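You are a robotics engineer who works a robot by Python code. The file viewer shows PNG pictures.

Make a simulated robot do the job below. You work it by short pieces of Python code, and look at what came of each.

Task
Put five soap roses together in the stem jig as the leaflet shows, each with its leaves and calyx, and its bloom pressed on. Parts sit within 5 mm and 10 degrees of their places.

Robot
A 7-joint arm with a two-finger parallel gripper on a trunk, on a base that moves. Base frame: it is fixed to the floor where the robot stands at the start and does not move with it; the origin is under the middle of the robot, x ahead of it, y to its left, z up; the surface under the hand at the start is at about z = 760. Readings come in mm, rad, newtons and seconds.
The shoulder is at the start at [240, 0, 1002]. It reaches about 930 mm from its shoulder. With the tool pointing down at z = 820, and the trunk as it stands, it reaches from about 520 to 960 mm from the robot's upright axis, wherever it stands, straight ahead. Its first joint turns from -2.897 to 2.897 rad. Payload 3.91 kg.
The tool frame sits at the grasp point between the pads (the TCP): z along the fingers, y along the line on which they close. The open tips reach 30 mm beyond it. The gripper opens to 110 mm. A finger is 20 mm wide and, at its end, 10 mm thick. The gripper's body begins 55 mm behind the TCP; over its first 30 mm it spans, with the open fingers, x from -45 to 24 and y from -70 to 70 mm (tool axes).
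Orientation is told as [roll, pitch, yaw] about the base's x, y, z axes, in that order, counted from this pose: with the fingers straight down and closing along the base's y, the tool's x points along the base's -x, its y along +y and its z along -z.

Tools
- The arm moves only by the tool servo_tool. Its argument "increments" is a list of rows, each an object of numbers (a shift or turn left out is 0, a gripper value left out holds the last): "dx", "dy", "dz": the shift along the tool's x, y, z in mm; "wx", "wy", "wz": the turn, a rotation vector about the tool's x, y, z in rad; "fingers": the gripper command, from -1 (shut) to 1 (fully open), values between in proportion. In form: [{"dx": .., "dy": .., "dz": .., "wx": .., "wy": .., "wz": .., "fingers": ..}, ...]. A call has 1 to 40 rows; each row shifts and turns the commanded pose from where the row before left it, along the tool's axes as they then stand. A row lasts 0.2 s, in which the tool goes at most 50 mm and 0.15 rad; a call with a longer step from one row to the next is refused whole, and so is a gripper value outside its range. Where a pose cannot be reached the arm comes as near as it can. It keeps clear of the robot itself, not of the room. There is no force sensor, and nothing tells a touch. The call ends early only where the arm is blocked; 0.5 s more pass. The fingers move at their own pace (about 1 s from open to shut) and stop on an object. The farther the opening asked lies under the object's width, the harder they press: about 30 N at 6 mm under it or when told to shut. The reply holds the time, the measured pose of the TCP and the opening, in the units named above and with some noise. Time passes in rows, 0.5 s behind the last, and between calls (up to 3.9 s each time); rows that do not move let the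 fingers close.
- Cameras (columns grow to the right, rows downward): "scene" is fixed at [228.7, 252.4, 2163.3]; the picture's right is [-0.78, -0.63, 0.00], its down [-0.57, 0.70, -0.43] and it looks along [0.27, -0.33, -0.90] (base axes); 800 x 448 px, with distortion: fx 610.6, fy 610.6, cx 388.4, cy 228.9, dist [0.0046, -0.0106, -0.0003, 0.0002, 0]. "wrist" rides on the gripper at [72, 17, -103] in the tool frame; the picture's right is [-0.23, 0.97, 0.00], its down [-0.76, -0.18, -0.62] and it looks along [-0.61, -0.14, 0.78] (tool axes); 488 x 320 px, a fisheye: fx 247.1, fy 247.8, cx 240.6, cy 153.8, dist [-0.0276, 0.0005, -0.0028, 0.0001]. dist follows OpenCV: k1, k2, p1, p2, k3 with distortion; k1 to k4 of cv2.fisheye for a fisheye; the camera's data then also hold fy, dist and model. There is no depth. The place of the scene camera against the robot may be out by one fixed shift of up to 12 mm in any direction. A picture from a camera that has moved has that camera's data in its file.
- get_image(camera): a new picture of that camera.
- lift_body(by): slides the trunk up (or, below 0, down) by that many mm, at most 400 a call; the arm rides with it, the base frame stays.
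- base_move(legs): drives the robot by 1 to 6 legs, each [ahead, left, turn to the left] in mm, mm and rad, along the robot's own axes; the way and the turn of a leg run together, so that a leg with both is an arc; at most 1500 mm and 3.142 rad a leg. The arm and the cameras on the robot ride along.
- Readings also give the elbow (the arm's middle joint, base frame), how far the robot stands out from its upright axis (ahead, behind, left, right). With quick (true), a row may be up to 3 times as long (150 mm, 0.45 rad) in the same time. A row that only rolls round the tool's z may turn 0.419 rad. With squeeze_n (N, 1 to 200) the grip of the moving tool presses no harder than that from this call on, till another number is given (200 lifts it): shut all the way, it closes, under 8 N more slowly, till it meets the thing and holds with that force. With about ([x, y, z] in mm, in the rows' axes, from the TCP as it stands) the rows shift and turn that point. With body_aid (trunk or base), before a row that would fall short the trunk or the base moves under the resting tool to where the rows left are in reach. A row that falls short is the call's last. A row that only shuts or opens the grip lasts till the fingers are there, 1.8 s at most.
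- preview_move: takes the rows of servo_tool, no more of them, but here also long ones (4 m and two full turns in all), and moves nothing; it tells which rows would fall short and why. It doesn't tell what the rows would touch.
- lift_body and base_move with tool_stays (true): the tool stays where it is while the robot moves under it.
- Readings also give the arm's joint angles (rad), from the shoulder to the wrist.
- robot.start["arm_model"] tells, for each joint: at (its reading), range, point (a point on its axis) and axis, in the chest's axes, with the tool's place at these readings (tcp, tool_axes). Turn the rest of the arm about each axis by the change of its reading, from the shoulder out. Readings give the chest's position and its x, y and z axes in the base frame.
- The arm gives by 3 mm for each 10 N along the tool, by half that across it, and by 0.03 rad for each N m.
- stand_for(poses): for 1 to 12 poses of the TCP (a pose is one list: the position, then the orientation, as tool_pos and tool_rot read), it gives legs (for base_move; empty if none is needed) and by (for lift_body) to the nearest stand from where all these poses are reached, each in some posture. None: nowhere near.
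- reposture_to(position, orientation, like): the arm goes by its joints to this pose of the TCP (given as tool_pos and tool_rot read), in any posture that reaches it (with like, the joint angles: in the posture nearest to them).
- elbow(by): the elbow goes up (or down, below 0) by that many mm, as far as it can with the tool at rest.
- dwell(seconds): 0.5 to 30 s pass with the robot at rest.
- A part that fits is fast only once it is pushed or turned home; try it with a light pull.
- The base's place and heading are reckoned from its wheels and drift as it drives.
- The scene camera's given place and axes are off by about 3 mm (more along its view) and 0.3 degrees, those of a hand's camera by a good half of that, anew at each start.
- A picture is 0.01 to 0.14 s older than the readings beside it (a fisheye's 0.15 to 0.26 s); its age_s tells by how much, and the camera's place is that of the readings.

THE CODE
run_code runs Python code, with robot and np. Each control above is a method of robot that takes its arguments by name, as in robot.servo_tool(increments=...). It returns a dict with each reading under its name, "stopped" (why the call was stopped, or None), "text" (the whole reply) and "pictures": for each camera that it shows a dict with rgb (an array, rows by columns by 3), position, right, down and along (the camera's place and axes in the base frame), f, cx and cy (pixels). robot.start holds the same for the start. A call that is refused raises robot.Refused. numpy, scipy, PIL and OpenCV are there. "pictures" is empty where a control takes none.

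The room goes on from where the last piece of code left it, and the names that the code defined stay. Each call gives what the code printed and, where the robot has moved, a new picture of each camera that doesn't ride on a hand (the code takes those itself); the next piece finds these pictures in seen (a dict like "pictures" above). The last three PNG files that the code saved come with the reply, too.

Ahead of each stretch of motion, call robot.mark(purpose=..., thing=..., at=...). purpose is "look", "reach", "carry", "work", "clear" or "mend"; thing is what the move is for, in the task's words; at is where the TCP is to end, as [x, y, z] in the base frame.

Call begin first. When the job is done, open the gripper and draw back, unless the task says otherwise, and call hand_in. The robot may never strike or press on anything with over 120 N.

Request:
begin()

```text
The code runs in /workdir/runs/start0.
time_s: 0.0
tool_pos: [360.3, -398.3, 1090.0]
tool_rot: [-0.001, 0.0, -0.001]
grip_width: 110.0
joint angles: [0.281, 1.965, 1.086, 1.775, 1.054, 1.92, 0.895]
elbow: [542.2, -119.5, 1156.8]
trunk travel left (down, up): [-517.0, 166.0]
robot x, y, heading: [-0.1, 0.5, 0.0]
stands out: [618.0, 340.0, 340.0, 469.0]
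chest position: [139.9, -0.1, 1000.9]
chest axes: [[1.0, 0.0, 0.0], [0.0, 1.0, 0.0], [0.0, 0.0, 1.0]]
at 0 s; pictures: scene
```

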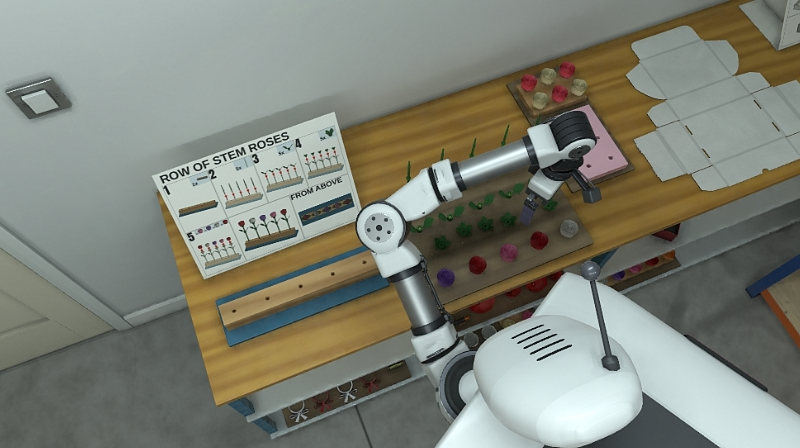

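```python
from PIL import Image
import cv2, json
print(robot.start.keys())
print(robot.start['text'])
print(robot.start['arm_model'])
sc=robot.get_image(camera='scene')
print(sc['text'])
p=sc['pictures']['scene']
print({k:v for k,v in p.items() if k!='rgb'})
w=robot.get_image(camera='wrist')
pw=w['pictures']['wrist']
print({k:v for k,v in pw.items() if k!='rgb'})
def up(rgb,box,s,name):
    x0,y0,x1,y1=box
    im=cv2.resize(rgb[y0:y1,x0:x1],None,fx=s,fy=s,interpolation=cv2.INTER_CUBIC)
    Image.fromarray(im).save(name)
up(p['rgb'],(140,100,380,290),5,'leaf.png')
up(p['rgb'],(380,110,640,310),5,'tray.png')
up(pw['rgb'],(0,0,488,320),2.5,'w.png')
```

```text
dict_keys(['stopped', 'text', 'time_s', 'tool_pos', 'tool_rot', 'grip_width', 'joint angles', 'elbow', 'trunk travel left (down, up)', 'robot x, y, heading', 'stands out', 'chest position', 'chest axes', 'pictures', 'arm_model'])
time_s: 0.0
tool_pos: [360.3, -398.3, 1090.0]
tool_rot: [-0.001, 0.0, -0.001]
grip_width: 110.0
joint angles: [0.281, 1.965, 1.086, 1.775, 1.054, 1.92, 0.895]
elbow: [542.2, -119.5, 1156.8]
trunk travel left (down, up): [-517.0, 166.0]
robot x, y, heading: [-0.1, 0.5, 0.0]
stands out: [618.0, 340.0, 340.0, 469.0]
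chest position: [139.9, -0.1, 1000.9]
chest axes: [[1.0, 0.0, 0.0], [0.0, 1.0, 0.0], [0.0, 0.0, 1.0]]
{'at': [0.28082, 1.96524, 1.08612, 1.77465, 1.05488, 1.92056, 0.89448], 'range': [[-2.86234, 2.86234], [-1.15192, 2.16421], [-2.56563, 2.56563], [0.03491, 2.56563], [-2.86234, 2.86234], [-2.00713, 2.00713], [-3.00197, 3.00197]], 'point': [[100.0, 0.0, 100.0], [100.0, 0.0, 0.0], [195.8, -27.6, 41.5], [404.6, -120.3, 153.5], [364.5, -219.2, 209.4], [220.5, -398.5, 293.5], [220.5, -398.5, 223.5]], 'axis': [[0.0, 0.0, -1.0], [-0.2771, -0.9608, 0.0], [0.887, -0.2558, 0.3843], [0.1977, -0.5419, -0.8169], [-0.5882, -0.7322, 0.3434], [0.7796, -0.6263, 0.0001], [-0.0004, -0.0006, -1.0]], 'slides': [False, False, False, False, False, False, False], 'tcp': [220.4, -398.6, 88.5], 'tool_axes': [[-1.0, 0.0005, 0.0004], [0.0005, 1.0, -0.0006], [-0.0004, -0.0006, -1.0]]}
taken
{'position': array([ 228.7,  252.4, 2163.3]), 'right': array([-0.7779, -0.6284,  0.    ]), 'down': array([-0.5677,  0.7027, -0.4289]), 'along': array([ 0.2695, -0.3336, -0.9034]), 'f': 610.6, 'cx': 388.4, 'cy': 228.9, 'fy': 610.6, 'dist': array([ 0.0046, -0.0106, -0.0003,  0.0002,  0.    ]), 'model': 'radial', 'age_s': 0.067}
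{'position': array([ 288. , -382.8, 1194.2]), 'right': array([ 2.281e-01,  9.736e-01, -7.000e-04]), 'down': array([ 0.7625, -0.1782,  0.6219]), 'along': array([ 0.6054, -0.1424, -0.7831]), 'f': 247.1, 'cx': 240.6, 'cy': 153.8, 'fy': 247.8, 'dist': array([-0.0276,  0.0005, -0.0028,  0.0001]), 'model': 'fisheye', 'age_s': 0.213}
at 0 s; pictures: leaf.png, tray.png, w.png
```

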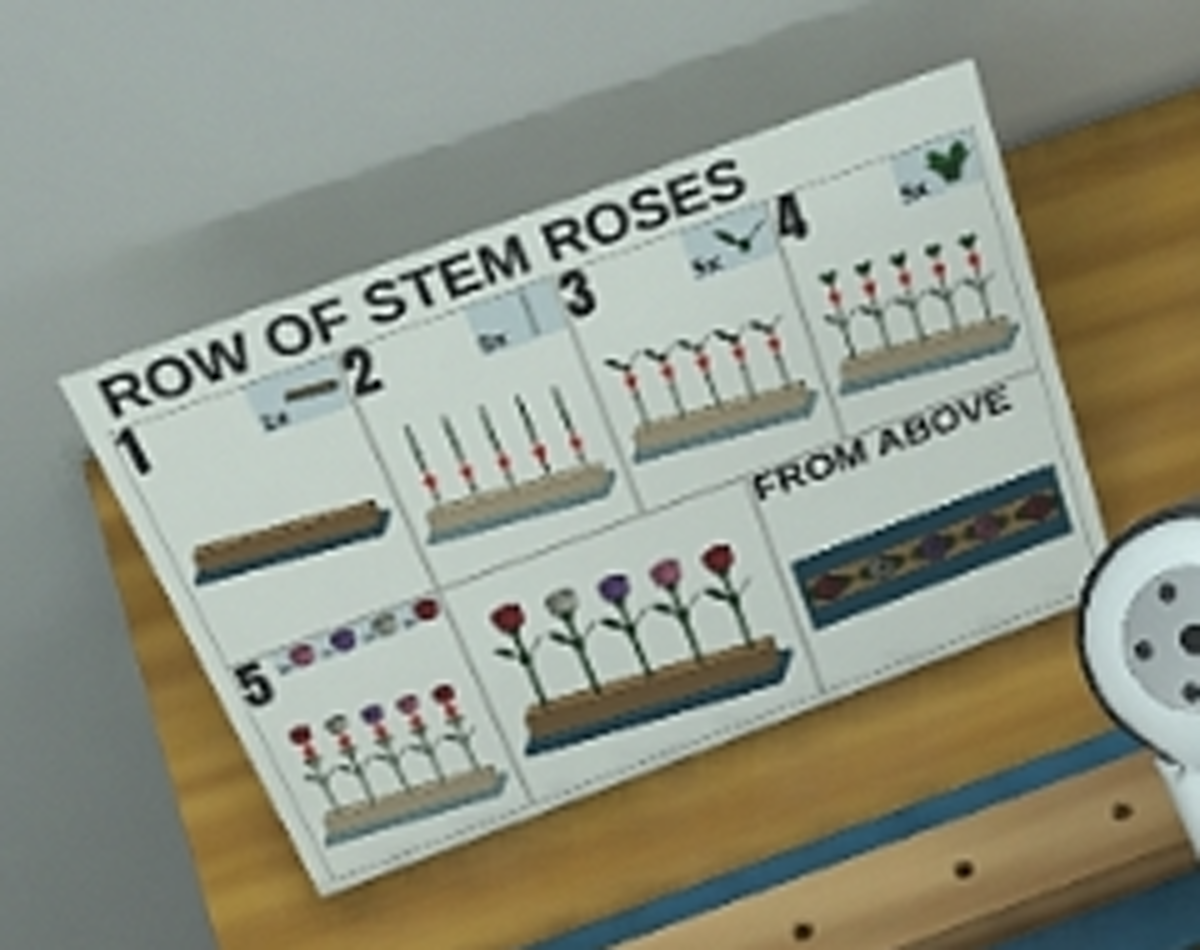

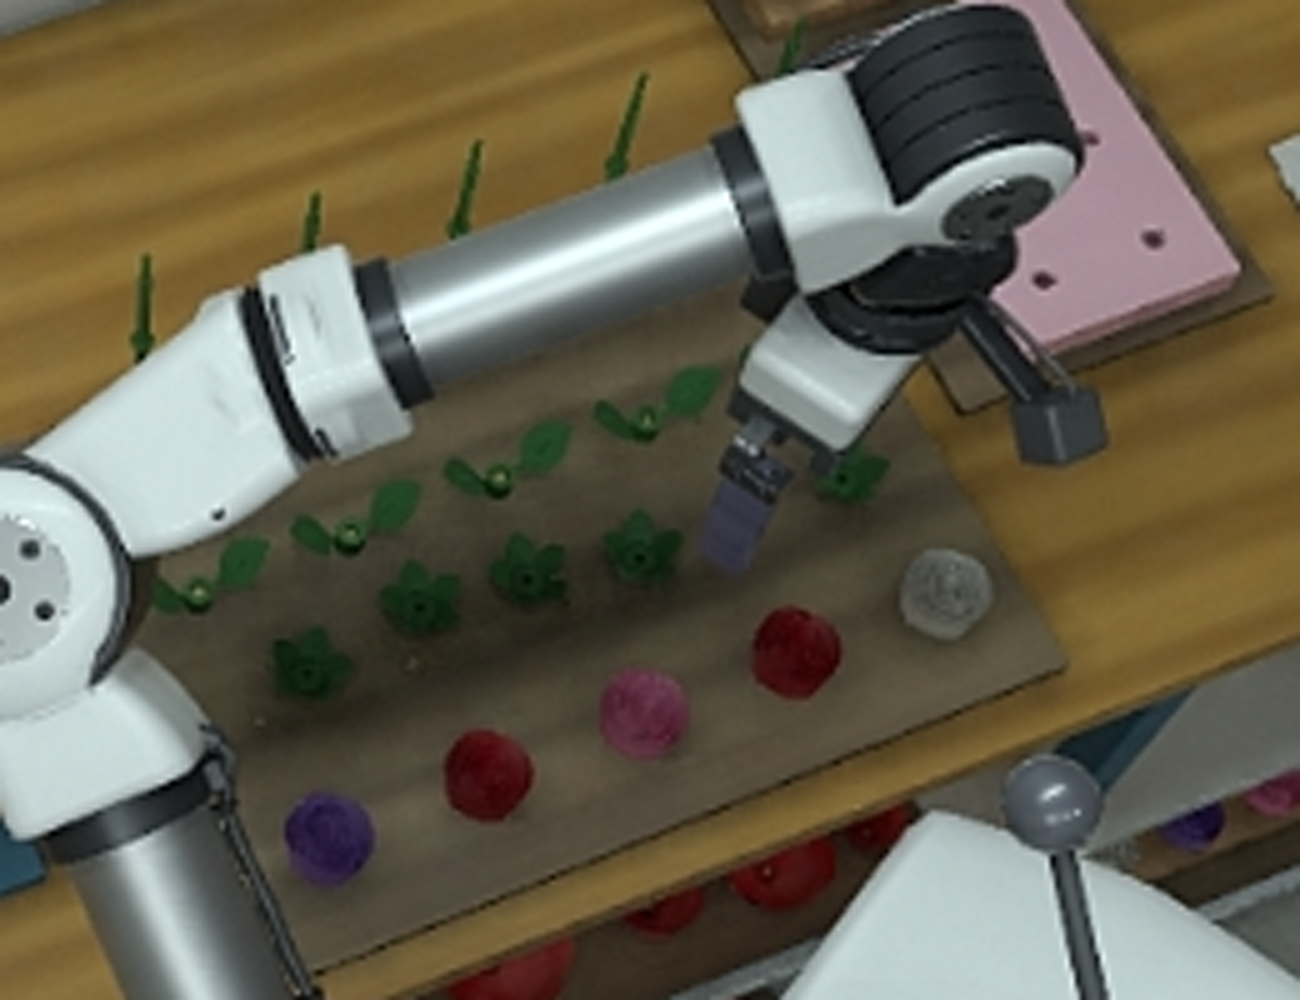

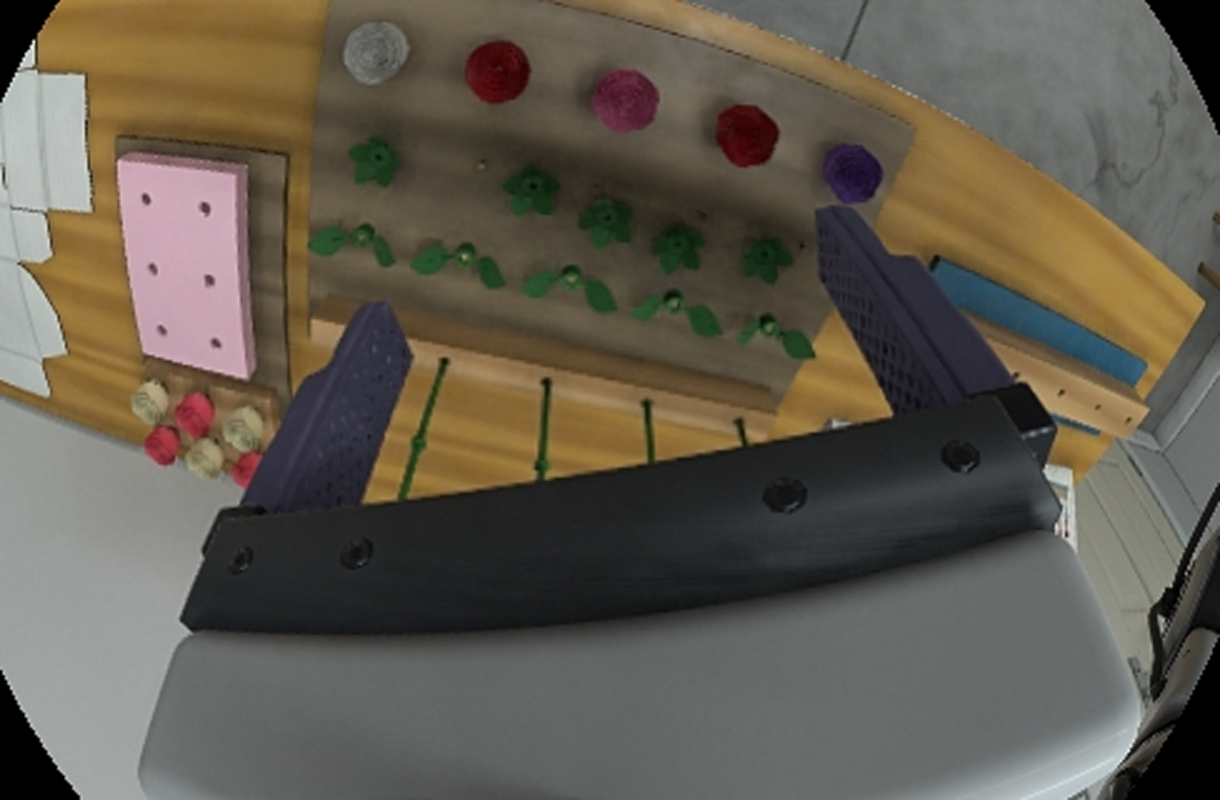

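```python
from scipy.spatial.transform import Rotation as Rot
def grab(cam,n=1):
    ps=[robot.get_image(camera=cam)['pictures'][cam] for i in range(n)]
    p=dict(ps[-1]); p['rgb']=np.mean([q['rgb'].astype(np.float32) for q in ps],0)
    for k in ['position','right','down','along']:
        p[k]=np.mean([q[k] for q in ps],0)
    return p
def camR(p):
    R=np.stack([p['right'],p['down'],p['along']],1)
    U,S,Vt=np.linalg.svd(R); return U@Vt
def Kof(p): return np.array([[p['f'],0,p['cx']],[0,p['fy'],p['cy']],[0,0,1.]])
def proj(p,P):
    P=np.asarray(P,float); sh=P.shape[:-1]
    c=(P.reshape(-1,3)-p['position'])@camR(p)
    d=p['dist']
    if p['model']=='fisheye':
        r=np.hypot(c[:,0],c[:,1]); th=np.arctan2(r,c[:,2])
        td=th*(1+d[0]*th**2+d[1]*th**4+d[2]*th**6+d[3]*th**8)
        s=td/np.maximum(r,1e-9); x=c[:,0]*s; y=c[:,1]*s
    else:
        a=c[:,0]/c[:,2]; b=c[:,1]/c[:,2]; r2=a*a+b*b
        k=1+d[0]*r2+d[1]*r2**2+d[4]*r2**3
        x=a*k+2*d[2]*a*b+d[3]*(r2+2*a*a); y=b*k+d[2]*(r2+2*b*b)+2*d[3]*a*b
    return np.stack([p['f']*x+p['cx'],p['fy']*y+p['cy']],1).reshape(sh+(2,))
def ray(p,uv):
    uv=np.asarray(uv,float); d=p['dist']
    x=(uv[0]-p['cx'])/p['f']; y=(uv[1]-p['cy'])/p['fy']
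    if p['model']=='fisheye':
        td=np.hypot(x,y); th=td
        for i in range(20): th=td/(1+d[0]*th**2+d[1]*th**4+d[2]*th**6+d[3]*th**8)
        s=np.sin(th)/max(td,1e-9); v=np.array([x*s,y*s,np.cos(th)])
    else:
        u=cv2.undistortPoints(uv.reshape(1,1,2),Kof(p),np.array(d)).ravel(); v=np.array([u[0],u[1],1.])
    v=camR(p)@v; return v/np.linalg.norm(v)
def onz(p,uv,z):
    v=ray(p,uv); return p['position']+v*(z-p['position'][2])/v[2]
def tri(obs):
    A=np.zeros((3,3));b=np.zeros(3)
    for p,uv in obs:
        v=ray(p,uv);M=np.eye(3)-np.outer(v,v);A+=M;b+=M@p['position']
    X=np.linalg.solve(A,b)
    return X,[np.round(proj(p,X)-np.array(uv),2) for p,uv in obs]
def u8(a,g=1.0): return (255*np.clip(np.asarray(a,float)/255,0,1)**g).astype(np.uint8)
def up(rgb,box,s,name,g=1.0,grid=0):
    x0,y0,x1,y1=box
    im=cv2.resize(u8(rgb[y0:y1,x0:x1],g),None,fx=s,fy=s,interpolation=cv2.INTER_CUBIC)
    if grid:
        for x in range((x0//grid+1)*grid,x1,grid):
            X=int((x-x0+.5)*s); cv2.line(im,(X,0),(X,8),(255,255,0),1); cv2.putText(im,str(x),(X-12,20),0,0.4,(255,255,0),1)
        for y in range((y0//grid+1)*grid,y1,grid):
            Y=int((y-y0+.5)*s); cv2.line(im,(0,Y),(8,Y),(255,255,0),1); cv2.putText(im,str(y),(10,Y+4),0,0.4,(255,255,0),1)
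    if name: Image.fromarray(im).save(name)
    return im
S0=grab('scene',16); W0=grab('wrist',16)
for uv in [(217,405),(592,245),(800,158),(228,346),(217,302),(237,311),(267,298),(301,286),(332,273),(364,261)]:
    print(uv,onz(S0,uv,760).round(1))
src=np.float32([(152,176),(334.5,112),(362,220),(205,279)])
H=cv2.getPerspectiveTransform(src,np.float32([(0,0),(1400,0),(1400,900),(0,900)]))
Image.fromarray(u8(cv2.warpPerspective(S0['rgb'],H,(1400,900),flags=cv2.INTER_LANCZOS4))).save('leaf.png')
up(W0['rgb'],(110,0,380,210),5,'w.png',g=0.7,grid=20);
```

```text
(217, 405) [671.6 314.5 760. ]
(592, 245) [ 221.5 -552.3  760. ]
(800, 158) [  -81.8 -1126.1   760. ]
(228, 346) [748.3 204.3 760. ]
(217, 302) [845.9 145.  760. ]
(237, 311) [792.4 130.7 760. ]
(267, 298) [759.3  62.  760. ]
(301, 286) [716.2 -12.3 760. ]
(332, 273) [679.8 -85.2 760. ]
(364, 261) [ 639.  -159.2  760. ]
at 0 s; pictures: leaf.png, w.png
```

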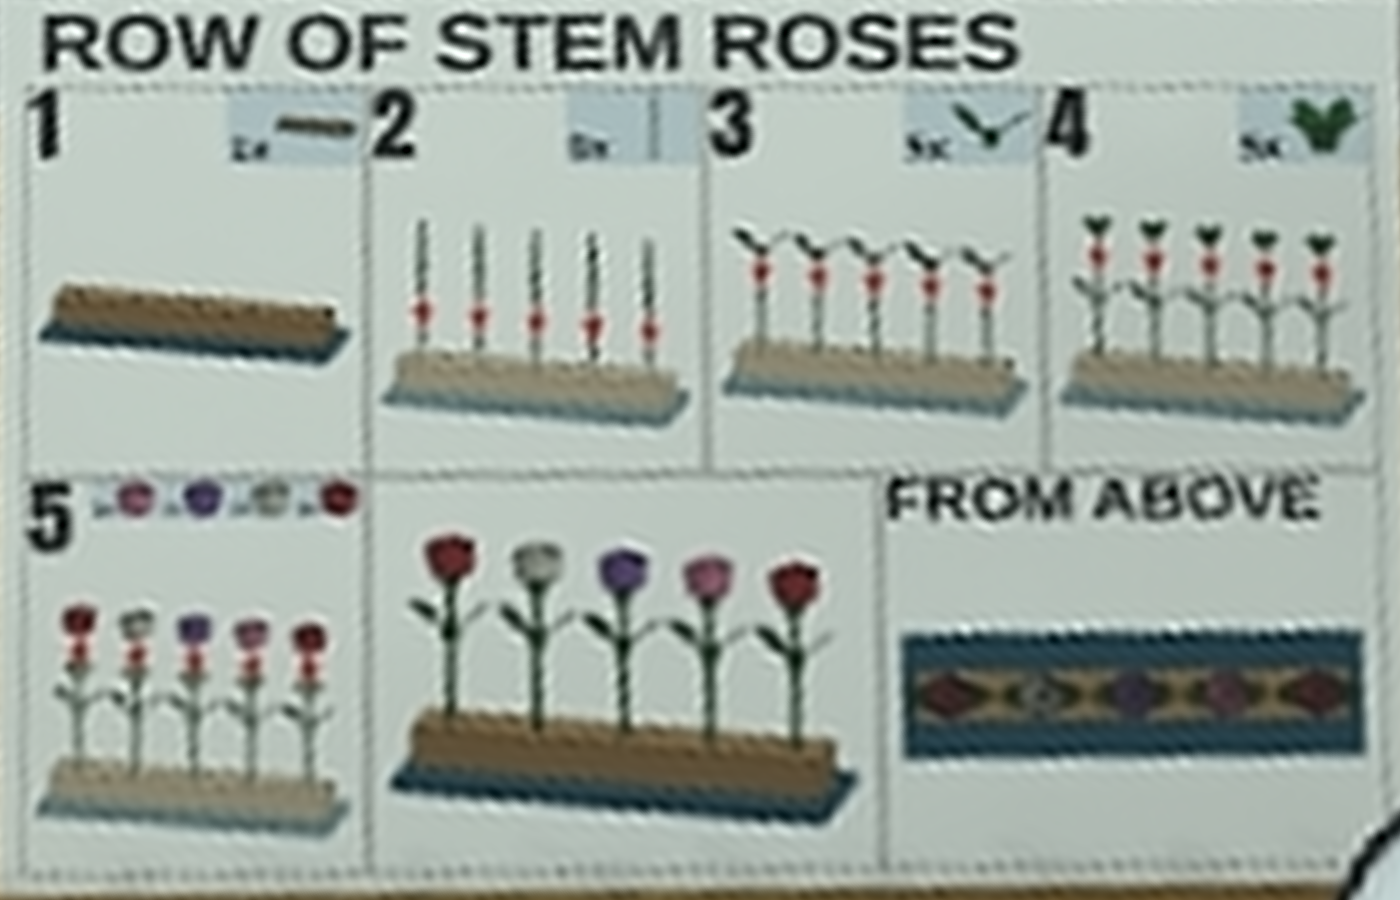

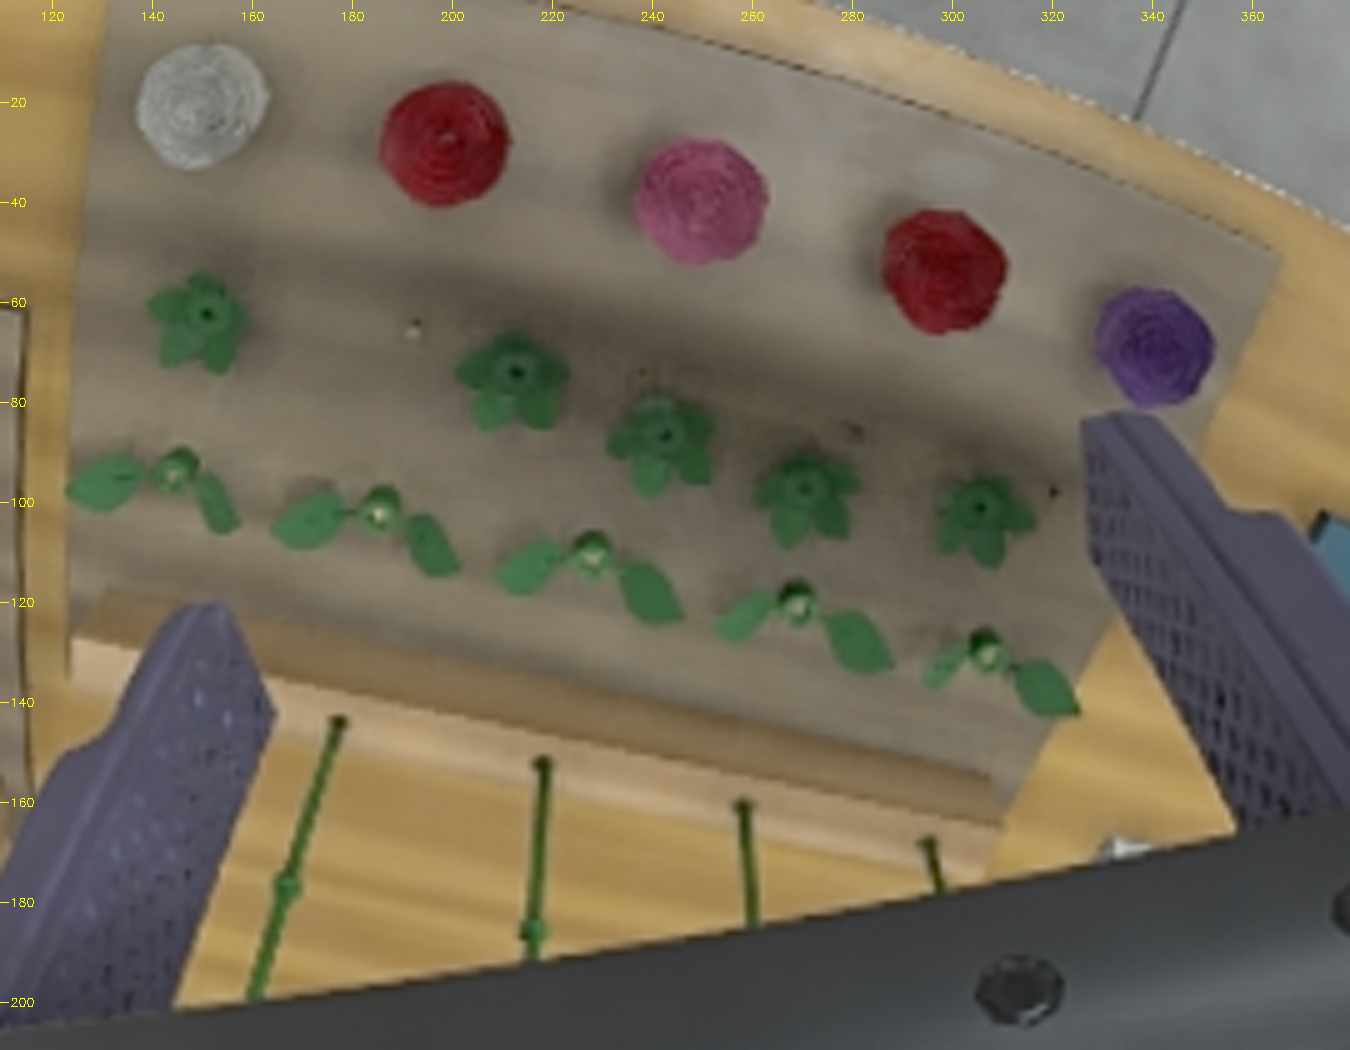

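```python
up(S0['rgb'],(390,115,530,215),9,'a.png',g=0.8,grid=10);
up(S0['rgb'],(400,180,600,300),7,'b.png',g=0.7,grid=10);
up(S0['rgb'],(205,240,405,355),7,'c.png',g=0.8,grid=10);
```

```text
at 0 s; pictures: a.png, b.png, c.png
```

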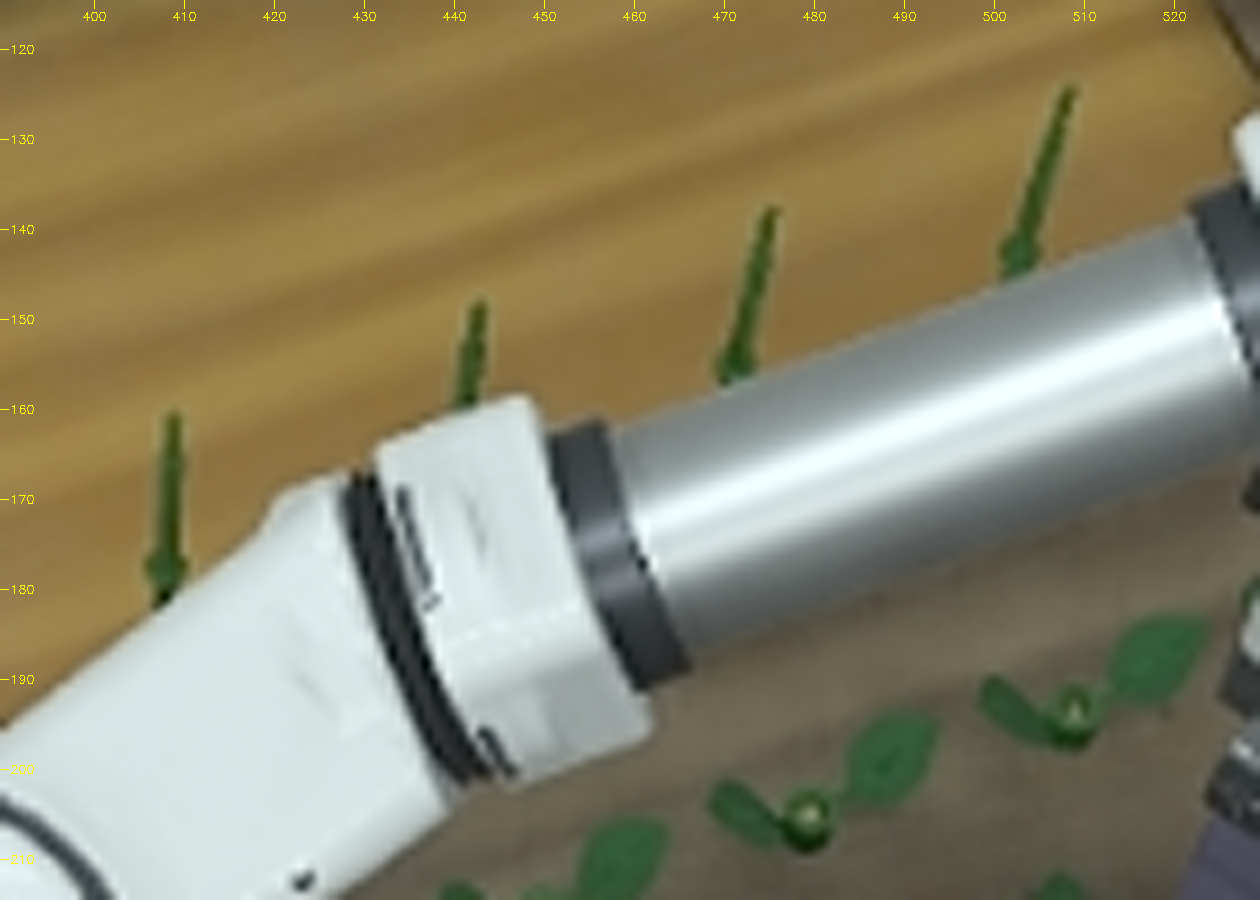

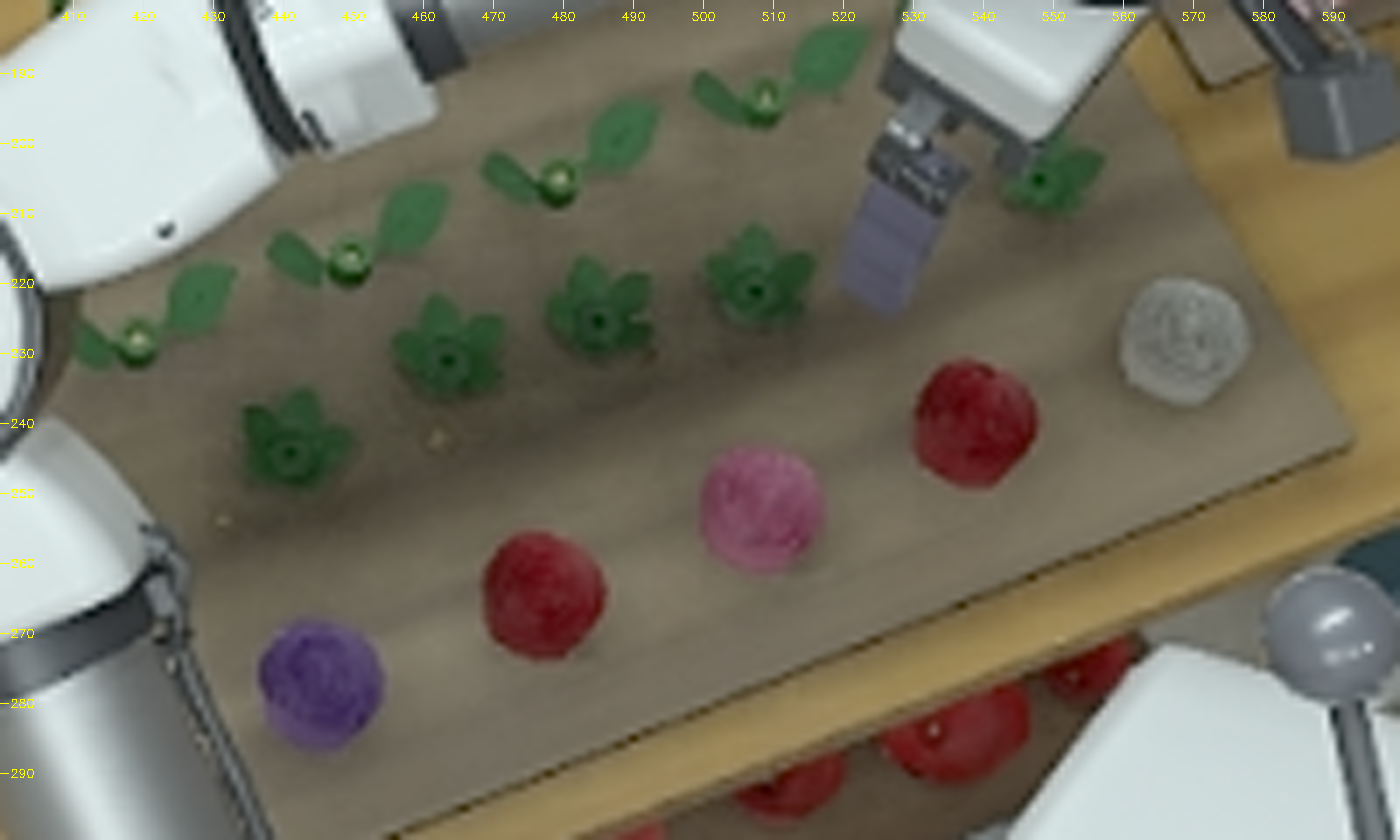

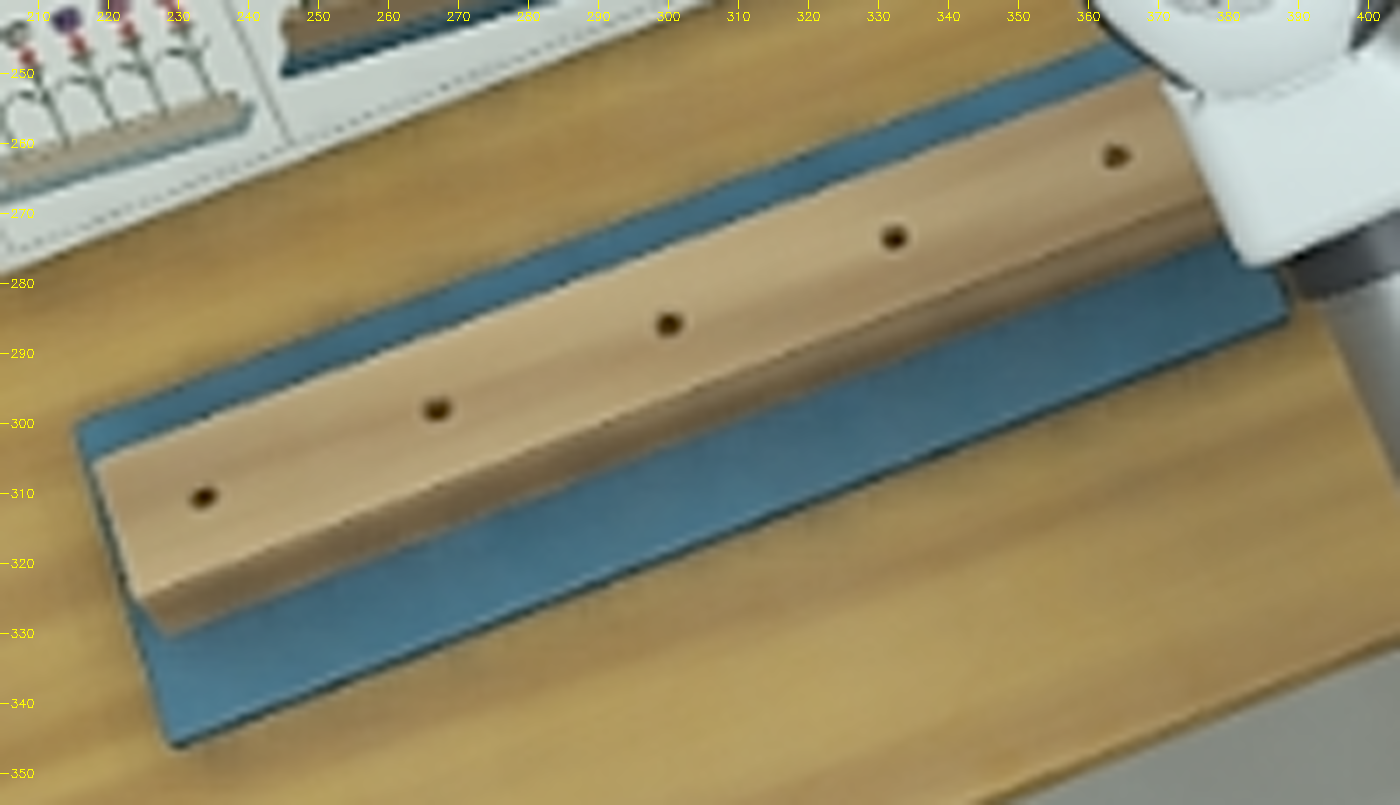

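```python
def Wp(X,Y): return (110+X/5-.5,Y/5-.5)
def Sb(X,Y): return (400+X/7-.5,180+Y/7-.5)
def Sa(X,Y): return (390+X/9-.5,115+Y/9-.5)
def Sc(X,Y): return (205+X/7-.5,240+Y/7-.5)
pairs={'cal1':(Wp(980,507),Sb(290,452)),'cal2':(Wp(805,488),Sb(448,360)),'cal3':(Wp(665,434),Sb(598,320)),'cal4':(Wp(517,372),Sb(757,291)),'cal5':(Wp(207,314),Sb(1040,179)),
'lf1':(Wp(987,654),Sb(138,340)),'lf2':(Wp(799,607),Sb(350,259)),'lf3':(Wp(592,558),Sb(559,179)),'lf4':(Wp(380,513),Sb(766,99)),
'purple':(Wp(1155,347),Sb(321,684)),'red1':(Wp(944,271),Sb(544,595)),'pink':(Wp(702,201),Sb(762,509)),'red2':(Wp(445,144),Sb(975,424)),'white':(Wp(203,106),Sb(1184,341)),
'node4':(Wp(287,886),Sa(1020,252)),'node3':(Wp(533,932),Sa(737,362))}
for k,(a,b) in pairs.items():
    X,r=tri([(W0,a),(S0,b)]); print(k,X.round(1),r, onz(W0,a,770).round(1),onz(S0,b,770).round(1))
jh=[Sc(204,497),Sc(437,410),Sc(669,324),Sc(894,238),Sc(1116,156)]
for z in (790,800,810):
    J=np.array([onz(S0,uv,z) for uv in jh]); print(J.round(1), np.linalg.norm(np.diff(J,axis=0),axis=1).round(1), np.arctan2(*(J[0]-J[-1])[[1,0]]))
# jig height by its front left edge
b=onz(S0,Sc(170,636),766); 
for z in (790,795,800,805,810): print(z,proj(S0,[b[0],b[1],z]),Sc(140,600))
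for uv in [Sc(75,428),Sc(175,745),Sc(1290,315)]: print(onz(S0,uv,765).round(1))
for uv in [Sc(95,465),Sc(140,600)]: print(onz(S0,uv,800).round(1))
```

```text
cal1 [ 514.  -308.7  777. ] [array([-0.09,  0.3 ]), array([0.09, 0.23])] [ 517.2 -307.3  770. ] [ 516.  -311.9  770. ]
cal2 [ 492.3 -373.7  776.8] [array([ 0.01, -0.04]), array([-0.01, -0.03])] [ 495.7 -373.6  770. ] [ 493.5 -376.7  770. ]
cal3 [ 459.2 -419.7  778.3] [array([-0.02,  0.06]), array([0.01, 0.05])] [ 462.5 -420.4  770. ] [ 460.7 -423.8  770. ]
cal4 [ 421.5 -464.2  781.1] [array([ 0.08, -0.3 ]), array([-0.08, -0.21])] [ 425.6 -466.7  770. ] [ 422.5 -469.6  770. ]
cal5 [ 366.4 -563.9  786.2] [array([ 0.11, -0.35]), array([-0.08, -0.25])] [ 370.1 -571.5  770. ] [ 367.5 -573.   770. ]
lf1 [ 584.  -311.1  773.9] [array([-0.05,  0.11]), array([0.02, 0.1 ])] [ 586.5 -310.3  770. ] [ 585.2 -312.9  770. ]
lf2 [ 543.9 -384.8  775.5] [array([ 0.  , -0.01]), array([-0.  , -0.01])] [ 547.3 -384.8  770. ] [ 545.2 -387.3  770. ]
lf3 [ 503.7 -458.6  776.7] [array([ 0.01, -0.02]), array([-0.  , -0.02])] [ 507.2 -459.9  770. ] [ 505. -462.  770.]
lf4 [ 462.5 -530.6  782.1] [array([-0.04,  0.07]), array([-0.  ,  0.06])] [ 467.5 -534.8  770. ] [ 464.6 -537.6  770. ]
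purple [ 451.1 -239.6  793.8] [array([ 0.02, -0.15]), array([-0.06, -0.1 ])] [ 461.1 -231.1  770. ] [ 454.7 -248.   770. ]
red1 [ 411.1 -313.6  795.8] [array([ 0.04, -0.46]), array([-0.19, -0.28])] [ 419.9 -309.3  770. ] [ 413.7 -324.   770. ]
pink [ 371.4 -387.4  796.6] [array([ 0.01, -0.91]), array([-0.39, -0.5 ])] [ 378.6 -388.1  770. ] [ 372.7 -399.3  770. ]
red2 [ 332.1 -462.6  793.6] [array([-0.14, -1.05]), array([-0.53, -0.51])] [ 336.6 -467.6  770. ] [ 332.1 -474.6  770. ]
white [ 292.6 -538.8  788.4] [array([-0.53, -0.98]), array([-0.76, -0.36])] [ 294.9 -545.5  770. ] [ 291.4 -549.7  770. ]
node4 [ 533.8 -570.1  902.4] [array([-0.62,  0.38]), array([-0.28,  0.45])] [ 644.5 -652.9  770. ] [ 566.1 -658.1  770. ]
node3 [ 573.1 -493.6  901.9] [array([-0.49,  0.46]), array([-0.16,  0.46])] [ 700.5 -541.9  770. ] [ 609.6 -573.   770. ]
[[ 787.3  137.4  790. ]
 [ 748.    66.3  790. ]
 [ 707.9   -5.6  790. ]
 [ 668.9  -77.4  790. ]
 [ 629.1 -148.7  790. ]] [81.3 82.4 81.7 81.7] 1.0655710318818952
[[ 783.3  138.3  800. ]
 [ 744.2   67.7  800. ]
 [ 704.4   -3.7  800. ]
 [ 665.7  -75.   800. ]
 [ 626.2 -145.8  800. ]] [80.7 81.8 81.1 81.1] 1.065571031881895
[[ 779.2  139.1  810. ]
 [ 740.4   69.   810. ]
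 [ 700.9   -1.9  810. ]
 [ 662.5  -72.6  810. ]
 [ 623.2 -142.8  810. ]] [80.1 81.2 80.5 80.5] 1.0655710318818952
790 [226.33436752 327.46375158] (224.5, 325.2142857142857)
795 [225.81416012 326.84974047] (224.5, 325.2142857142857)
800 [225.2906015  326.23177518] (224.5, 325.2142857142857)
805 [224.76365917 325.6098174 ] (224.5, 325.2142857142857)
810 [224.23330021 324.98382827] (224.5, 325.2142857142857)
[849.5 145.6 765. ]
[743.9 202.2 765. ]
[ 551.1 -148.2  765. ]
[819.4 153.2 800. ]
[774.5 176.4 800. ]
at 0 s; pictures: none, as the robot has not moved
```

```python
R0=np.diag([-1.,1,-1])
def Rof(rpy): return Rot.from_euler('xyz',rpy).as_matrix()@R0
def Ryaw(y): return Rof([0,0,y])
YAW=1.0656
V=np.array([np.cos(YAW),np.sin(YAW),0]); U=np.array([np.sin(YAW),-np.cos(YAW),0]); Z=np.array([0,0,1.])
def uvz(P): P=np.asarray(P,float); return np.stack([P@U,P@V,P@Z],-1)
def xyz(u,v,z): return u*U+v*V+z*Z
def rows_from(P0,Ra,poses):
    rows=[];P=np.array(P0,float);R=Ra.copy()
    for Pn,Rn,f in poses:
        d=R.T@(np.array(Pn)-P); w=Rot.from_matrix(R.T@Rn).as_rotvec()
        r=dict(dx=float(d[0]),dy=float(d[1]),dz=float(d[2]),wx=float(w[0]),wy=float(w[1]),wz=float(w[2]))
        if f is not None: r['fingers']=float(np.clip(f,-1,1))
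        rows.append(r);P=np.array(Pn,float);R=Rn
    return rows
CP=np.array(robot.start['tool_pos'],float); CR=Rof(robot.start['tool_rot'])
# stem tops
for n,(top,node) in enumerate([(Sa(174,410),Sa(167,570)),(Sa(479,300),None),(Sa(771,206),Sa(737,362)),(Sa(1070,87),Sa(1020,252))]):
    if node: print(n+1,'node',onz(S0,node,902).round(1),uvz(onz(S0,node,902)).round(1))
    print('   top',[onz(S0,top,z).round(1) for z in (955,965,975)])
print('rack holes', [uvz(onz(W0,Wp(*a),795)).round(1) for a in [(928,843),(743,805),(543,763),(338,721)]])
print('leaflet',[uvz(onz(S0,a,762)).round(1) for a in [(205,279),(362,220)]])
for name,P in dict(stem1=(652,-345,945),stem5=(494,-646,945),jig1=(780,139,945),jig1h=(780,139,1060),jig5=(625,-145,925),purple=(451,-240,805),red1=(411,-314,805),white=(292,-539,805),cal1=(514,-309,792),cal5=(366,-564,792),lf1=(584,-311,792),lf5=(422,-604,792)).items():
    r=robot.preview_move(increments=rows_from(CP,CR,[(np.array(P)*[1,1,0]+[0,0,1050],Ryaw(YAW),None),(P,Ryaw(YAW),None)]))
    print(name,uvz(P).round(0),r['text'])
print(r)
```

```text
1 node [ 653.2 -347.5  902. ] [739.8  12.  902. ]
   top [array([ 663.2, -360.7,  955. ]), array([ 659.6, -355.6,  965. ]), array([ 656. , -350.6,  975. ])]
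   top [array([ 622.2, -436.8,  955. ]), array([ 619. , -431.1,  965. ]), array([ 615.7, -425.4,  975. ])]
3 node [ 573.6 -494.8  902. ] [ 741.4 -155.4  902. ]
   top [array([ 580.1, -508.1,  955. ]), array([ 577.2, -501.8,  965. ]), array([ 574.3, -495.5,  975. ])]
4 node [ 534.1 -571.9  902. ] [ 744.2 -241.9  902. ]
   top [array([ 540.4, -588.5,  955. ]), array([ 537.8, -581.5,  965. ]), array([ 535.2, -574.6,  975. ])]
rack holes [array([748.4,  16.8, 795. ]), array([749.8, -69.3, 795. ]), array([ 750.8, -155.5,  795. ]), array([ 752.5, -242. ,  795. ])]
leaflet [array([737.5, 547.5, 762. ]), array([743. , 134.1, 762. ])]
stem1 [738.  14. 945.] every row is in reach
stem5 [ 745. -326.  945.] would fall short: row 1, 2 (row 1: the arm is stretched; short by 18.0 mm and 0.07 rad; another posture of the arm reaches the last pose; with body_aid the robot looks for a place from which the rows are in reach)
jig1 [615. 499. 945.] every row is in reach
jig1h [ 615.  499. 1060.] every row is in reach
jig5 [617. 176. 925.] every row is in reach
purple [511.   8. 805.] every row is in reach
red1 [512. -76. 805.] every row is in reach
white [ 516. -330.  805.] every row is in reach
cal1 [599. -22. 792.] every row is in reach
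cal5 [ 593. -316.  792.] every row is in reach
lf1 [662.  10. 792.] every row is in reach
lf5 [ 662. -324.  792.] every row is in reach
{'stopped': None, 'text': 'every row is in reach', 'every row is in reach': '', 'pictures': {}}
at 0 s; pictures: scene
```

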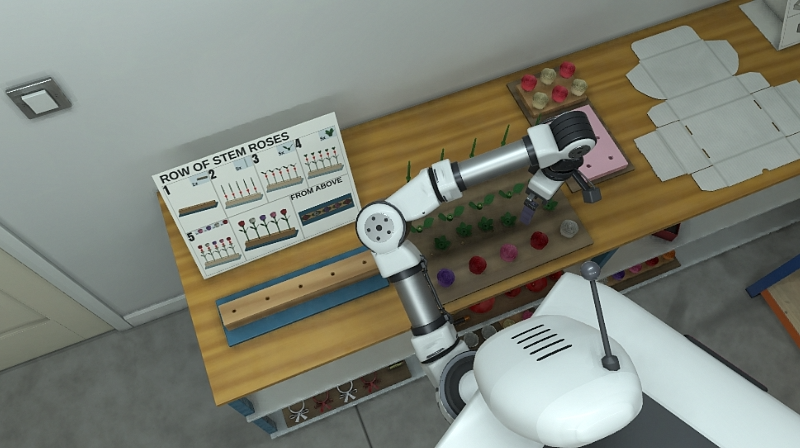

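```python
def P6(u,v,z): return list(map(float,xyz(u,v,z)))+[0,0,YAW]
keys=[P6(748,-330,1030),P6(748,-330,960),P6(615,499,1070),P6(615,499,930),P6(617,176,930),P6(511,8,800),P6(512,-76,800),P6(516,-330,800),P6(662,-324,785),P6(599,-22,785),P6(511,8,1040)]
r=robot.stand_for(poses=keys); print(r)
am=robot.start['arm_model']
def fk(q,chest=(139.9,0,1000.9)):
    T=np.eye(4); pts=[]
    for i in range(7):
        a=np.array(am['axis'][i]);a=a/np.linalg.norm(a);p=np.array(am['point'][i])
        pts.append(T[:3,:3]@p+T[:3,3]+chest)
        Ri=Rot.from_rotvec(a*(q[i]-am['at'][i])).as_matrix();Ti=np.eye(4);Ti[:3,:3]=Ri;Ti[:3,3]=p-Ri@p
        T=T@Ti
    return T[:3,:3]@np.array(am['tcp'])+T[:3,3]+chest, T[:3,:3]@np.array(am['tool_axes']).T, np.array(pts)
from scipy.optimize import least_squares
rng=np.array(am['range'])
def ik(P,R,q0,chest):
    def f(q):
        p,r,_=fk(q,chest); return np.r_[(p-P),200*Rot.from_matrix(r.T@R).as_rotvec(),0.5*(q-q0)]
    s=least_squares(f,np.clip(q0,rng[:,0]+1e-3,rng[:,1]-1e-3),bounds=(rng[:,0],rng[:,1])); return s.x,np.linalg.norm(f(s.x)[:6])
q0=np.array(am['at'])
for dz in (0,80,150):
    print('lift',dz)
    for k in keys:
        ch=np.array([139.9,0,1000.9+dz]);q,e=ik(np.array(k[:3]),Ryaw(YAW),q0,ch)
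        print(uvz(k[:3]).round(0),q.round(2),round(e,1),'elbow',uvz(fk(q,ch)[2][3]).round(0))
```

```text
{'stopped': None, 'text': 'legs: [[0.0, -75.0, 0.0]]\nby: 100.0', 'legs': [[0.0, -75.0, 0.0]], 'by': 100.0, 'pictures': {}}
lift 0
[ 748. -330. 1030.] [1.09 1.9  1.62 0.2  1.46 1.85 0.78] 9.8 elbow [ 474. -103. 1117.]
[ 748. -330.  960.] [0.97 1.8  1.54 0.44 1.5  1.79 0.65] 0.0 elbow [ 507.  -72. 1084.]
[ 615.  499. 1070.] [-0.91  1.86  1.19  1.27  1.38  2.01  1.62] 0.0 elbow [ 294.  448. 1117.]
[615. 499. 930.] [-1.01  1.67  1.33  1.51  1.48  1.81  1.55] 0.0 elbow [ 266.  471. 1046.]
[617. 176. 930.] [-0.67  1.66  1.26  2.05  1.34  1.8   0.65] 0.0 elbow [ 379.  433. 1044.]
[511.   8. 800.] [-0.36  1.61  1.57  2.42  1.55  1.54  0.02] 0.0 elbow [ 470.  367. 1015.]
[512. -76. 800.] [-0.08  1.61  1.58  2.3   1.54  1.54 -0.15] 0.0 elbow [ 529.  285. 1016.]
[ 516. -330.  800.] [ 0.65  1.6   1.59  1.65  1.54  1.55 -0.22] 0.0 elbow [ 561.   29. 1012.]
[ 662. -324.  785.] [0.67 1.57 1.6  1.22 1.56 1.54 0.19] 0.0 elbow [ 559.   23. 1000.]
[599. -22. 785.] [-0.21  1.59  1.61  2.12  1.58  1.53  0.17] 0.0 elbow [ 504.  327. 1005.]
[ 511.    8. 1040.] [-0.37  1.94  1.01  2.16  0.94  1.79  0.11] 0.0 elbow [ 444.  350. 1147.]
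lift 80
[ 748. -330. 1030.] [0.95 1.79 1.54 0.49 1.49 1.78 0.63] 0.0 elbow [ 512.  -66. 1159.]
[ 748. -330.  960.] [0.86 1.69 1.56 0.66 1.51 1.68 0.55] 0.0 elbow [ 532.  -43. 1125.]
[ 615.  499. 1070.] [-0.97  1.73  1.24  1.43  1.45  1.92  1.57] 0.0 elbow [ 278.  465. 1149.]
[615. 499. 930.] [-1.04  1.62  1.48  1.57  1.52  1.66  1.54] 0.0 elbow [ 256.  474. 1102.]
[617. 176. 930.] [-0.7   1.62  1.45  2.11  1.46  1.65  0.65] 0.0 elbow [ 371.  439. 1104.]
[511.   8. 800.] [-0.36  1.49  1.79  2.39  1.79  1.48  0.02] 0.0 elbow [ 469.  365. 1044.]
[512. -76. 800.] [-0.08  1.45  1.75  2.28  1.78  1.52 -0.14] 0.0 elbow [ 526.  285. 1032.]
[ 516. -330.  800.] [ 0.65  1.45  1.65  1.63  1.7   1.5  -0.21] 0.0 elbow [ 558.   28. 1035.]
[ 662. -324.  785.] [0.68 1.45 1.65 1.18 1.65 1.45 0.2 ] 0.0 elbow [ 555.   19. 1036.]
[599. -22. 785.] [-0.21  1.47  1.76  2.09  1.75  1.45  0.17] 0.0 elbow [ 503.  324. 1038.]
[ 511.    8. 1040.] [-0.38  1.84  1.16  2.3   1.1   1.68  0.07] 0.0 elbow [ 453.  361. 1189.]
lift 150
[ 748. -330. 1030.] [0.86 1.69 1.56 0.66 1.51 1.68 0.55] 0.0 elbow [ 532.  -43. 1195.]
[ 748. -330.  960.] [0.84 1.6  1.59 0.72 1.54 1.58 0.52] 0.0 elbow [ 538.  -35. 1160.]
[ 615.  499. 1070.] [-1.01  1.67  1.35  1.52  1.49  1.79  1.55] 0.0 elbow [ 264.  471. 1192.]
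[615. 499. 930.] [-1.04  1.59  1.63  1.58  1.56  1.52  1.54] 0.0 elbow [ 255.  475. 1154.]
[617. 176. 930.] [-0.7   1.6   1.63  2.13  1.58  1.51  0.65] 0.0 elbow [ 371.  440. 1158.]
[511.   8. 800.] [-0.35  1.39  1.96  2.32  1.97  1.42  0.04] 0.0 elbow [ 465.  360. 1073.]
[512. -76. 800.] [-0.09  1.33  1.89  2.21  1.95  1.47 -0.1 ] 0.0 elbow [ 517.  282. 1055.]
[ 516. -330.  800.] [ 0.66  1.33  1.7   1.57  1.82  1.44 -0.19] 0.0 elbow [ 548.   26. 1059.]
[ 662. -324.  785.] [0.71 1.35 1.69 1.1  1.72 1.37 0.24] 0.0 elbow [ 545.    9. 1068.]
[599. -22. 785.] [-0.2   1.37  1.89  2.02  1.89  1.38  0.19] 0.0 elbow [ 499.  317. 1069.]
[ 511.    8. 1040.] [-0.37  1.75  1.33  2.38  1.28  1.61  0.04] 0.0 elbow [ 462.  366. 1222.]
at 0 s; pictures: scene
```

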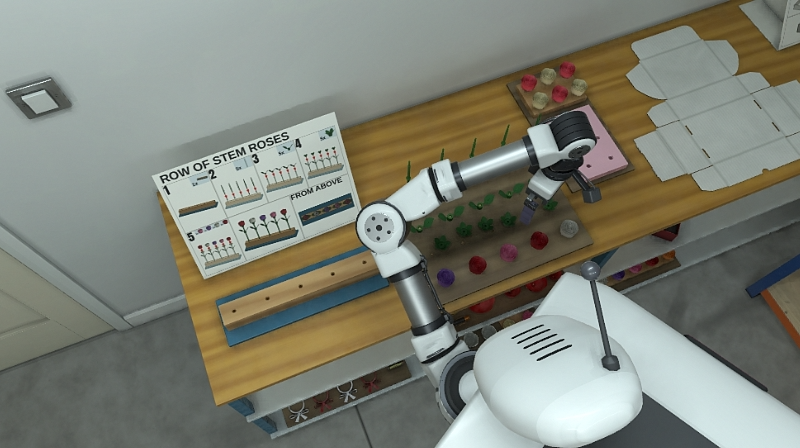

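```python
LOG=[]
def fcmd(w): return w/55.0-1
CF=110.0
def rounded(pts,rad):
    pts=[np.array(p,float) for p in pts]; out=[pts[0]]
    for i in range(1,len(pts)-1):
        a,b,c=pts[i-1],pts[i],pts[i+1]; la=np.linalg.norm(b-a); lc=np.linalg.norm(c-b)
        rr=rad[i-1] if np.ndim(rad) else rad
        ra=min(rr,la*(1.0 if i==1 else .5)); rc=min(rr,lc*(1.0 if i==len(pts)-2 else .5))
        p0=b+(a-b)/la*ra; p2=b+(c-b)/lc*rc
        for t in np.linspace(0,1,12): out.append((1-t)**2*p0+2*t*(1-t)*b+t*t*p2)
    out.append(pts[-1]); return np.array(out)
def plan(pts,R=None,w=None,vmax=42,acc=14,rad=35,wspan=(0,1),rspan=(0,1),P0=None,Ra=None,w0=None,vend=None):
    P0=CP if P0 is None else P0; Ra=CR if Ra is None else Ra; w0=CF if w0 is None else w0
    R=Ra if R is None else R
    path=rounded([P0]+list(pts),rad); s=np.r_[0,np.cumsum(np.linalg.norm(np.diff(path,axis=0),axis=1))]; L=s[-1]
    rv=Rot.from_matrix(Ra.T@R).as_rotvec(); ang=np.linalg.norm(rv)
    for n in range(1,80):
        i=np.arange(n); st=np.minimum(np.minimum((i+.7)*acc,(n-i-.3)*(vend or acc)),vmax)
        if st.sum()>=L and (ang<1e-6 or ang*st.max()/st.sum()/(rspan[1]-rspan[0])<=0.14): break
    fr=np.cumsum(st)/st.sum(); poses=[]
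    for t in fr:
        P=np.array([np.interp(t*L,s,path[:,k]) for k in range(3)]) if L>1e-9 else path[-1]
        tr=np.clip((t-rspan[0])/(rspan[1]-rspan[0]),0,1); tw=np.clip((t-wspan[0])/(wspan[1]-wspan[0]),0,1)
        poses.append((P,Ra@Rot.from_rotvec(rv*tr).as_matrix(),None if w is None else fcmd(w0+(w-w0)*tw)))
    return poses
def run(poses,quiet=False,**kw):
    global CP,CR,CF,last
    r=robot.servo_tool(increments=rows_from(CP,CR,poses),**kw); last=r
    CP=np.array(poses[-1][0],float);CR=poses[-1][1]
    for q in poses:
        if q[2] is not None: CF=(q[2]+1)*55
    LOG.append((CP.copy(),CR.copy(),r))
    if not quiet or r['stopped']: rep(r)
    if r['stopped']: raise RuntimeError(r['text'])
    return r
def rep(r):
    print('t',r['time_s'],'cmd',uvz(CP).round(1),'err',uvz(np.array(r['tool_pos'])-CP).round(1),'rerr',np.round(uvz(Rot.from_matrix(Rof(r['tool_rot'])@CR.T).as_rotvec()),3),'w',r['grip_width'],'elbow',uvz(r['elbow']).round(0),'chest z',r['chest position'][2],'q',np.round(r['joint angles'],2),r['stopped'] or '')
def mark(p,t,at): robot.mark(purpose=p,thing=t,at=[float(round(x,1)) for x in at])
RY=Ryaw(YAW)
H1=xyz(745,14,1040)
mark('reach','stem',xyz(745,14,960))
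r=robot.lift_body(by=130,tool_stays=True); print(r['text'])
poses=plan([H1],R=RY,w=40)
print(len(poses),robot.preview_move(increments=rows_from(CP,CR,poses))['text'])
W0b=grab('wrist',8)
print(W0b['position'],W0['position'])
```

```text
time_s: 2.7
tool_pos: [359.8, -399.3, 1088.8]
tool_rot: [-0.001, 0.0, -0.001]
grip_width: 110.0
joint angles: [0.234, 1.796, 1.269, 2.005, 1.236, 1.74, 0.84]
elbow: [570.2, -114.3, 1222.0]
trunk travel left (down, up): [-647.0, 36.0]
robot x, y, heading: [-0.1, 0.5, 0.0]
stands out: [643.0, 340.0, 340.0, 469.0]
chest position: [139.7, 0.2, 1131.2]
chest axes: [[1.0, 0.0, -0.0001], [0.0, 1.0, 0.0], [0.0001, 0.0, 1.0]]
11 every row is in reach
[ 286.7 -382.6 1193.8] [ 288.  -382.8 1194.2]
at 3 s; pictures: scene
```

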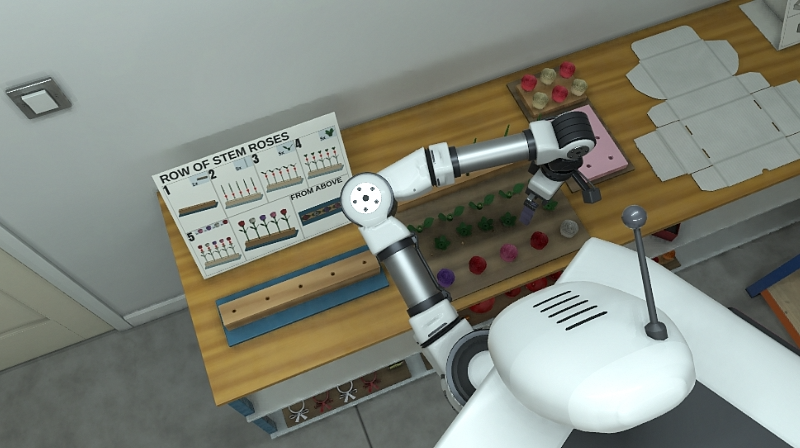

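```python
g=[robot.get_image(camera='wrist') for i in range(6)]
print(g[0].keys()); print([x['pictures']['wrist']['position'] for x in g],[x['pictures']['wrist']['along'] for x in g])
S1=grab('scene',8)
CP=np.array(r['tool_pos']); 
r=run(plan([H1],R=RY,w=40))
W1=grab('wrist',12)
up(W1['rgb'],(0,0,488,320),3,'w.png',g=0.8,grid=20);
```

```text
dict_keys(['stopped', 'text', 'taken', 'pictures'])
[array([ 286.7, -382.6, 1193.8]), array([ 286.7, -382.6, 1193.8]), array([ 286.7, -382.6, 1193.8]), array([ 286.7, -382.6, 1193.8]), array([ 286.7, -382.6, 1193.8]), array([ 286.7, -382.6, 1193.8])] [array([ 0.6075, -0.142 , -0.7815]), array([ 0.6075, -0.142 , -0.7815]), array([ 0.6075, -0.142 , -0.7815]), array([ 0.6075, -0.142 , -0.7815]), array([ 0.6075, -0.142 , -0.7815]), array([ 0.6075, -0.142 , -0.7815])]
t 5.7 cmd [ 745.   14. 1040.] err [-0.5  1.7  0.5] rerr [-0.002  0.005  0.004] w 45.2 elbow [ 518.  292. 1192.] chest z 1131.3 q [-0.12  1.73  1.44  1.58  1.4   1.7   0.58]
at 6 s; pictures: scene, w.png
```

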